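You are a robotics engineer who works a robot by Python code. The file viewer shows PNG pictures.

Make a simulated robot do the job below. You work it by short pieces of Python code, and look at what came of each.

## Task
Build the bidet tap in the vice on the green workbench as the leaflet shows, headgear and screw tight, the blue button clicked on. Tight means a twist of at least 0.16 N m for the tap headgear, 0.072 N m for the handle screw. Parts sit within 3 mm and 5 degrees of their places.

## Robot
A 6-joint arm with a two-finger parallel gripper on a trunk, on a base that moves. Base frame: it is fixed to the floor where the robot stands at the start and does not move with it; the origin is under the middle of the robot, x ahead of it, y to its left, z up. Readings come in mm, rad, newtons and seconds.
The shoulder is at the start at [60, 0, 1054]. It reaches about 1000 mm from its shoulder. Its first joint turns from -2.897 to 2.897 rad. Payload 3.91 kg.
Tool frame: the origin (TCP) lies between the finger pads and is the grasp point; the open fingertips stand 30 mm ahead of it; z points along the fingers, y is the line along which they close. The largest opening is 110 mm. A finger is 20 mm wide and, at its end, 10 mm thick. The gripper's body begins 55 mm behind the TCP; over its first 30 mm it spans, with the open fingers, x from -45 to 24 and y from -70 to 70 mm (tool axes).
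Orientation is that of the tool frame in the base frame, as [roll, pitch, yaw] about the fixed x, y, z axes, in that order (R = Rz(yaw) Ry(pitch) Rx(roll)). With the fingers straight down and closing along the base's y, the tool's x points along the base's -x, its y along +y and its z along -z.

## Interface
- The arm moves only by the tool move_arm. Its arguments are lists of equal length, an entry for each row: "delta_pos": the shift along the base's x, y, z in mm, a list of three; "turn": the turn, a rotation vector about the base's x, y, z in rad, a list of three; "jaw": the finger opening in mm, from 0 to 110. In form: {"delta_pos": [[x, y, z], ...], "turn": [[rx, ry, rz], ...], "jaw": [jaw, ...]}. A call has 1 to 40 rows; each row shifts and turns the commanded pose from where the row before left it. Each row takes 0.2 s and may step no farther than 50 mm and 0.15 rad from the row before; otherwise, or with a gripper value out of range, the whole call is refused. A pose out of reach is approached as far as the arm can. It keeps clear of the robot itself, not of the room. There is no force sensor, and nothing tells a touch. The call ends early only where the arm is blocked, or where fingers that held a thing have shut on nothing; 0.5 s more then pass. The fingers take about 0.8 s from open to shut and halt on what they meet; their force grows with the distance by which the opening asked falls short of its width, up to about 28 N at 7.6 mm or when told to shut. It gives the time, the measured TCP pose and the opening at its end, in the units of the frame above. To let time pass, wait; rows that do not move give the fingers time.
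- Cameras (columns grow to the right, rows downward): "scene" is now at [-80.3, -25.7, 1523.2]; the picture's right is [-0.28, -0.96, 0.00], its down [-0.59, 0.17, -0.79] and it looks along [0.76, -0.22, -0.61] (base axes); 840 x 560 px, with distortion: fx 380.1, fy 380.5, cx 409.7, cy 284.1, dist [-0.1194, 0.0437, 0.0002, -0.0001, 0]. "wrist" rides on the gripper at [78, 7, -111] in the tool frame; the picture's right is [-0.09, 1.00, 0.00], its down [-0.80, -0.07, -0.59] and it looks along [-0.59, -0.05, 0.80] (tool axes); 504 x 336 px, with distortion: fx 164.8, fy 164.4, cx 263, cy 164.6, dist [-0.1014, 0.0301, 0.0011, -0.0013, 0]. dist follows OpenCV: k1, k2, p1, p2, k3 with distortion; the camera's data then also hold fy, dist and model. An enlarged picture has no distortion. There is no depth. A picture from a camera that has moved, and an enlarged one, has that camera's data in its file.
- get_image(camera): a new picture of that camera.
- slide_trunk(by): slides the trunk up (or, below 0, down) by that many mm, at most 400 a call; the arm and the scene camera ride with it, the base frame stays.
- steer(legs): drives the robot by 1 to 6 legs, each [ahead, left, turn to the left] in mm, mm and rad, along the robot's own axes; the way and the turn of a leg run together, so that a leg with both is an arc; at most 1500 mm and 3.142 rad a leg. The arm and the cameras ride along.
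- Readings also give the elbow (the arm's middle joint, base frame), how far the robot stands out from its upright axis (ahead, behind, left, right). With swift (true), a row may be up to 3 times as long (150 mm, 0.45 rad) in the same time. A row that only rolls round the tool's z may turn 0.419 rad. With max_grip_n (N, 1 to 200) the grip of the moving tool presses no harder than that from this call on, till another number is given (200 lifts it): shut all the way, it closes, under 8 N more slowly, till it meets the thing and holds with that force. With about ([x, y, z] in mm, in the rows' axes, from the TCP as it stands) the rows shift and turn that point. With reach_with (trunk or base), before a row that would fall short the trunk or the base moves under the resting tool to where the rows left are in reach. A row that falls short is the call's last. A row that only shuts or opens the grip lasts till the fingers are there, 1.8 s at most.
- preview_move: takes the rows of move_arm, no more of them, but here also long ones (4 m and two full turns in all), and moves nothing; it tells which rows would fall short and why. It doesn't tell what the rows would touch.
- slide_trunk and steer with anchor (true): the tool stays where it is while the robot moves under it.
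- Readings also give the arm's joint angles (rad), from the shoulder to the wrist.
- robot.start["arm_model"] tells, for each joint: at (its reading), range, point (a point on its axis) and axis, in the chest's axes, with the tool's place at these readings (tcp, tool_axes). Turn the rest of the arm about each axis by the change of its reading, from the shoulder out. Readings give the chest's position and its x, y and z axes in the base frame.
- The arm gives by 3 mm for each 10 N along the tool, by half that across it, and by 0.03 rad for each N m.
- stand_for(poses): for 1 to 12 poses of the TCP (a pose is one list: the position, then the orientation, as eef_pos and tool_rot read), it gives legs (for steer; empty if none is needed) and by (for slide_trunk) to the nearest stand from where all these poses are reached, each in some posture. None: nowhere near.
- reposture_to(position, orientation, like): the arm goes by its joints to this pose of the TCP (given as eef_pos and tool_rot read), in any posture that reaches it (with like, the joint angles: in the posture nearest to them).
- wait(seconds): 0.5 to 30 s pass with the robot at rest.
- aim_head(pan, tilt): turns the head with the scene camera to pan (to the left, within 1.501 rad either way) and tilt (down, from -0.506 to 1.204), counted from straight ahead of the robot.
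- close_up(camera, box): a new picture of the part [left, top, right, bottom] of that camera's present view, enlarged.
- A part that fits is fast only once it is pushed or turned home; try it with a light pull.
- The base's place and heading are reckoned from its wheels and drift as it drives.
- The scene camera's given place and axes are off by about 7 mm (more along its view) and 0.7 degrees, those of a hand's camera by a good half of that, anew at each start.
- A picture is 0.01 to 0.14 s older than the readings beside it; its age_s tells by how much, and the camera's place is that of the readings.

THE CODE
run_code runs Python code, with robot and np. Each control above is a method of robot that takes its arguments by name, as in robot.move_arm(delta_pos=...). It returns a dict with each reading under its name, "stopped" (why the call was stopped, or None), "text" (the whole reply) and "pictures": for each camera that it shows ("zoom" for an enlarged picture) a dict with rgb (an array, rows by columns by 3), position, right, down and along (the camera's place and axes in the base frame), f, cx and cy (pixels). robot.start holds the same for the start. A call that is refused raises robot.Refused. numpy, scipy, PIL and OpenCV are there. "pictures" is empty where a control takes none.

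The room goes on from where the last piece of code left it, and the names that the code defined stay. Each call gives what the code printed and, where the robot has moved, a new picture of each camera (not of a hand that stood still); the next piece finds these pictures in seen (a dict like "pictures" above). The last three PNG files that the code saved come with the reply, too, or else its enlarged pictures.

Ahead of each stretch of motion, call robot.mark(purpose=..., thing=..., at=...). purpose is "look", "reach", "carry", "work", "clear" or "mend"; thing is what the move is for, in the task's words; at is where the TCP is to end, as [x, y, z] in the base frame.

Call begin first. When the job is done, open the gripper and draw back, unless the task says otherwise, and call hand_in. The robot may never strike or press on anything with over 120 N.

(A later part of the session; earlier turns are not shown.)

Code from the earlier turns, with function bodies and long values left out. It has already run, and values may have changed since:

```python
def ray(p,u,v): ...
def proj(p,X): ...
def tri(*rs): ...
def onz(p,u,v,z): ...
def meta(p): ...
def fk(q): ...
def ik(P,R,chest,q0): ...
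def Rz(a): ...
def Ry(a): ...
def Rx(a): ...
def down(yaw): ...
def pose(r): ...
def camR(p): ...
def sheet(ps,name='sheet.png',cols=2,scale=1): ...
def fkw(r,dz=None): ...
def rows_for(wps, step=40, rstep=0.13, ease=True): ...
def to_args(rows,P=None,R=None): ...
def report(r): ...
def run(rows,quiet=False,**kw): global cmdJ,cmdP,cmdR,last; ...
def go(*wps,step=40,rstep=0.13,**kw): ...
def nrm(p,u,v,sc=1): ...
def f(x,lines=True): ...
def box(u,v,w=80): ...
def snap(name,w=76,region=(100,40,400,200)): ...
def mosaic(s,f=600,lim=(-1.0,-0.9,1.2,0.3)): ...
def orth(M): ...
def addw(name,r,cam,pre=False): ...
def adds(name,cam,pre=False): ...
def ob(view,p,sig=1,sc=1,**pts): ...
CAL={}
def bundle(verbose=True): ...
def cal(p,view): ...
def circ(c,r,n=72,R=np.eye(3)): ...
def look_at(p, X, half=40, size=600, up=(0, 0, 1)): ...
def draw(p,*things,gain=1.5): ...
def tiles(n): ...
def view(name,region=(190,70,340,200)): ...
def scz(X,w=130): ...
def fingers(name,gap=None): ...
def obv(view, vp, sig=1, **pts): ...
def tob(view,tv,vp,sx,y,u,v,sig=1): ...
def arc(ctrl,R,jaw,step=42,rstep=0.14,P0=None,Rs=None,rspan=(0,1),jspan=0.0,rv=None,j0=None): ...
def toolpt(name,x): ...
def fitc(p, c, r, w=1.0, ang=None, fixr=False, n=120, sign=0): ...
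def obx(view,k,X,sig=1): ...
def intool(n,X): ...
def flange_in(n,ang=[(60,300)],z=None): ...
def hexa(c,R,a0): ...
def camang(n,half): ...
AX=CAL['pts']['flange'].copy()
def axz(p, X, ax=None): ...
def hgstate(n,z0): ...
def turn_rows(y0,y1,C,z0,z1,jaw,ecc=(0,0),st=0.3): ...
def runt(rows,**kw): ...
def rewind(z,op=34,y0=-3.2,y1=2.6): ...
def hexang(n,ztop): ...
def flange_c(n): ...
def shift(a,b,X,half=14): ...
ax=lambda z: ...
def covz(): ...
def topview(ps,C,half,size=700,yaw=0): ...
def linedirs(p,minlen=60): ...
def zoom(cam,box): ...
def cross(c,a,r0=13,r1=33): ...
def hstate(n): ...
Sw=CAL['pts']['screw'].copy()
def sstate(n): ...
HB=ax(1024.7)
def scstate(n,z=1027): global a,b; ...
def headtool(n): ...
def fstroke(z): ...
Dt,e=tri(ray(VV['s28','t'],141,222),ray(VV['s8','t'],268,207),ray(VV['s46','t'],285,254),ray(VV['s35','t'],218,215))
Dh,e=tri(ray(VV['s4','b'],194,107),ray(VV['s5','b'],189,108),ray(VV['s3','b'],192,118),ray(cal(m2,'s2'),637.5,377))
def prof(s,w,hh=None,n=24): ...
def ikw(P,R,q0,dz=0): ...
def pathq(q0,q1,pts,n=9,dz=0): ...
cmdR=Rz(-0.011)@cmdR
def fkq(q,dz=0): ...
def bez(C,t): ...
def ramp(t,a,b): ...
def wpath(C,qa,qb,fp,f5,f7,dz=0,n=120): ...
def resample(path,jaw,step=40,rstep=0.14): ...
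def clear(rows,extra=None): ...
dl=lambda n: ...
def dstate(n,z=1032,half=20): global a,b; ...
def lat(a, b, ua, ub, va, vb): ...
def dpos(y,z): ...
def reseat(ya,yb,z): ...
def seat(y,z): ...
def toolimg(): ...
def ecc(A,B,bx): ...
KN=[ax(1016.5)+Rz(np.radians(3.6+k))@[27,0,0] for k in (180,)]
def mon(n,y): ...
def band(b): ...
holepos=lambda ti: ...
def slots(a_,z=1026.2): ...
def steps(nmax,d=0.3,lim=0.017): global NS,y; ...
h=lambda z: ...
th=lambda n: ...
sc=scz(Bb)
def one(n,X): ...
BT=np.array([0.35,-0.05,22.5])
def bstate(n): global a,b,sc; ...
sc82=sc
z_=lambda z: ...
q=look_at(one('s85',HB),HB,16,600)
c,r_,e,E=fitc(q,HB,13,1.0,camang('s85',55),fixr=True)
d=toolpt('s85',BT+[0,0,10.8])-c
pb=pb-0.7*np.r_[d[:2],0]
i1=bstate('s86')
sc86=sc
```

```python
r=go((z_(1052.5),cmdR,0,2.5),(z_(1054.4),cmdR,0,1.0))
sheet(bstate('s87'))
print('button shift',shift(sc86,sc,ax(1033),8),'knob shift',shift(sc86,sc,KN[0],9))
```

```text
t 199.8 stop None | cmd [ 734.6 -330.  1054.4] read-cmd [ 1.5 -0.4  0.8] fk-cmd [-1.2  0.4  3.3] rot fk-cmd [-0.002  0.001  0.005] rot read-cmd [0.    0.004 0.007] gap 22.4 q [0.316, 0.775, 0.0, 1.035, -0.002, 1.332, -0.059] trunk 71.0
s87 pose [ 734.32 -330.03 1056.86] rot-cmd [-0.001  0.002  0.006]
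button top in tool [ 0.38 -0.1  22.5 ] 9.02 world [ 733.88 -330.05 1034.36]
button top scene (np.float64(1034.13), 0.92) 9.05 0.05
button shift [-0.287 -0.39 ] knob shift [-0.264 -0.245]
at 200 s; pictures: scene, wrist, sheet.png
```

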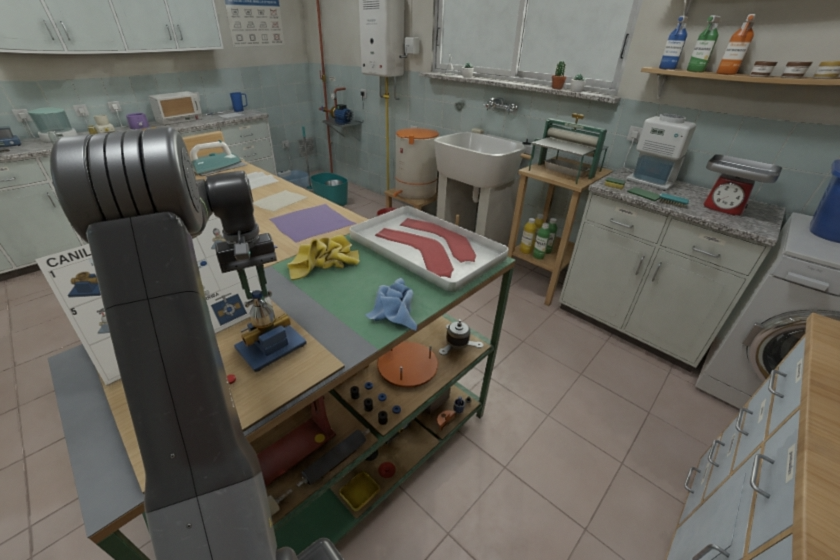

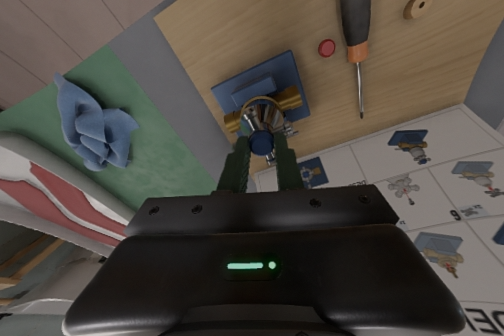

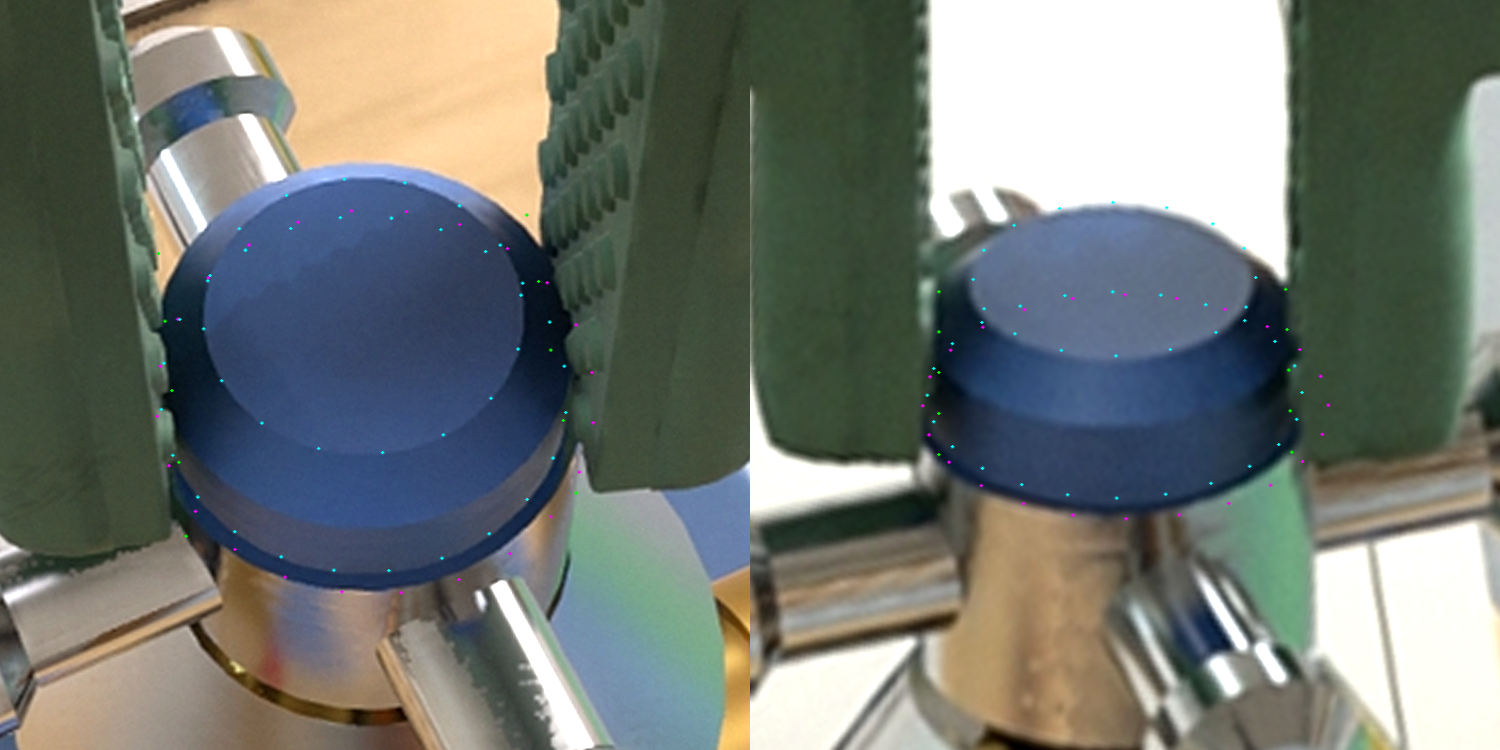

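```python
robot.mark(purpose='clear',thing='blue button',at=[680,-290,1150])
r=run([(z_(1052),cmdR,0),(z_(1052),cmdR,60)]+arc([[734,-330,1110],[680,-290,1150]],down(-0.1),80,P0=z_(1052),j0=60))
T=view('s88',(130,40,420,200));sc=scz(ax(980),150)
tv=topview(T,[734,-331,883],95);print(linedirs(tv)[:6])
sheet([draw(look_at(sc,ax(985),70,700),cross(ax(1016.5),np.radians(3.6)),circ(AX,28,48),circ(ax(1033.6),9,16)),draw(look_at(T,ax(1000),60,700),cross(ax(1016.5),np.radians(3.6)),circ(ax(1033.6),9,16)),draw(topview(T,[720,-190,878],150,700),[Dt,Dh,CAL['pts']['red'],[*Sw[:2],883.4]]),draw(look_at(sc,ax(1025),25,700))])
```

```text
t 202.6 stop None | cmd [ 680. -290. 1150.] read-cmd [-0.4 -2.3  2.5] fk-cmd [-1.6 -0.5  2.1] rot fk-cmd [0.001 0.003 0.005] rot read-cmd [-0.     0.003  0.005] gap 79.3 q [0.279, 0.557, 0.0, 1.122, 0.0, 1.466, -0.182] trunk 71.0
s88 pose [ 678.96 -290.91 1152.17] rot-cmd [0.001 0.003 0.005]
[(680, 676, 339, 3.7), (274, 95, 412, 3.52), (224, 460, 547, 3.65), (179, 602, 433, 3.61), (176, 607, 432, 3.59), (172, 260, 560, 3.64)]
at 203 s; pictures: scene, wrist, sheet.png
```

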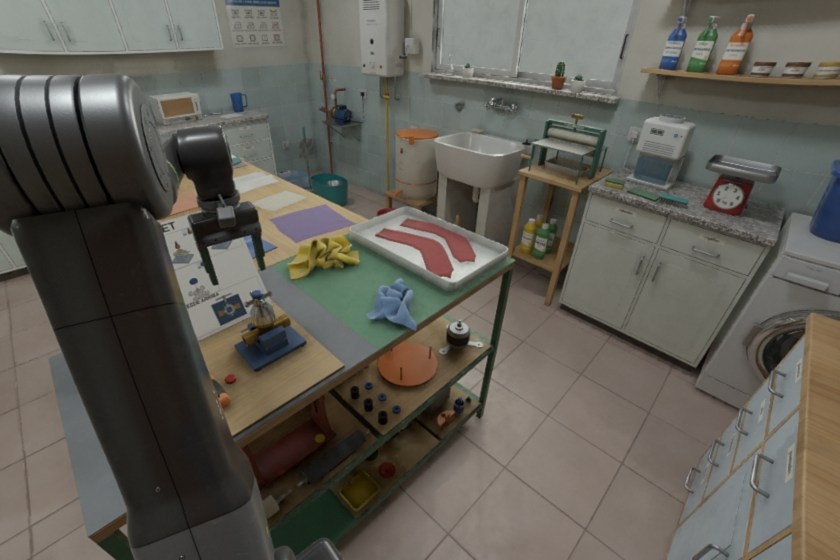

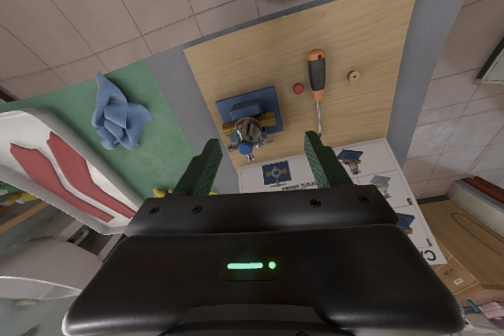

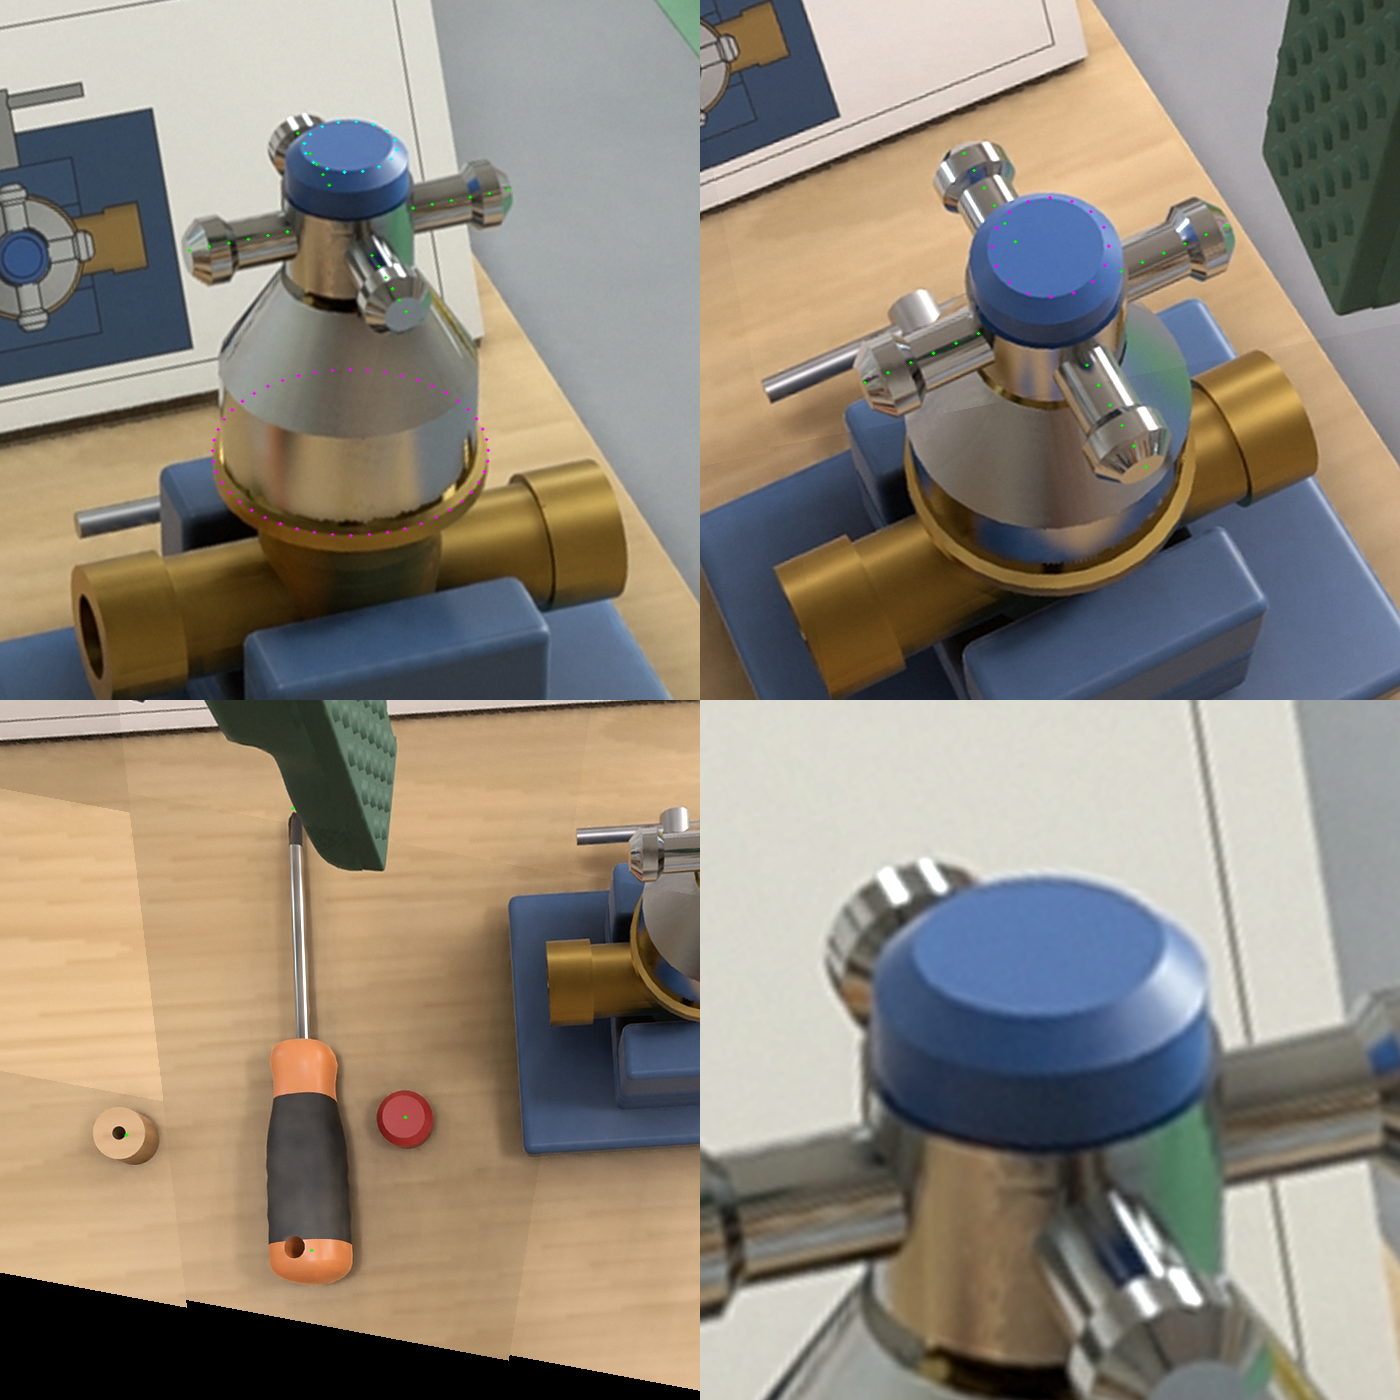

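Request:
hand_in()

```text
Handed in.
```

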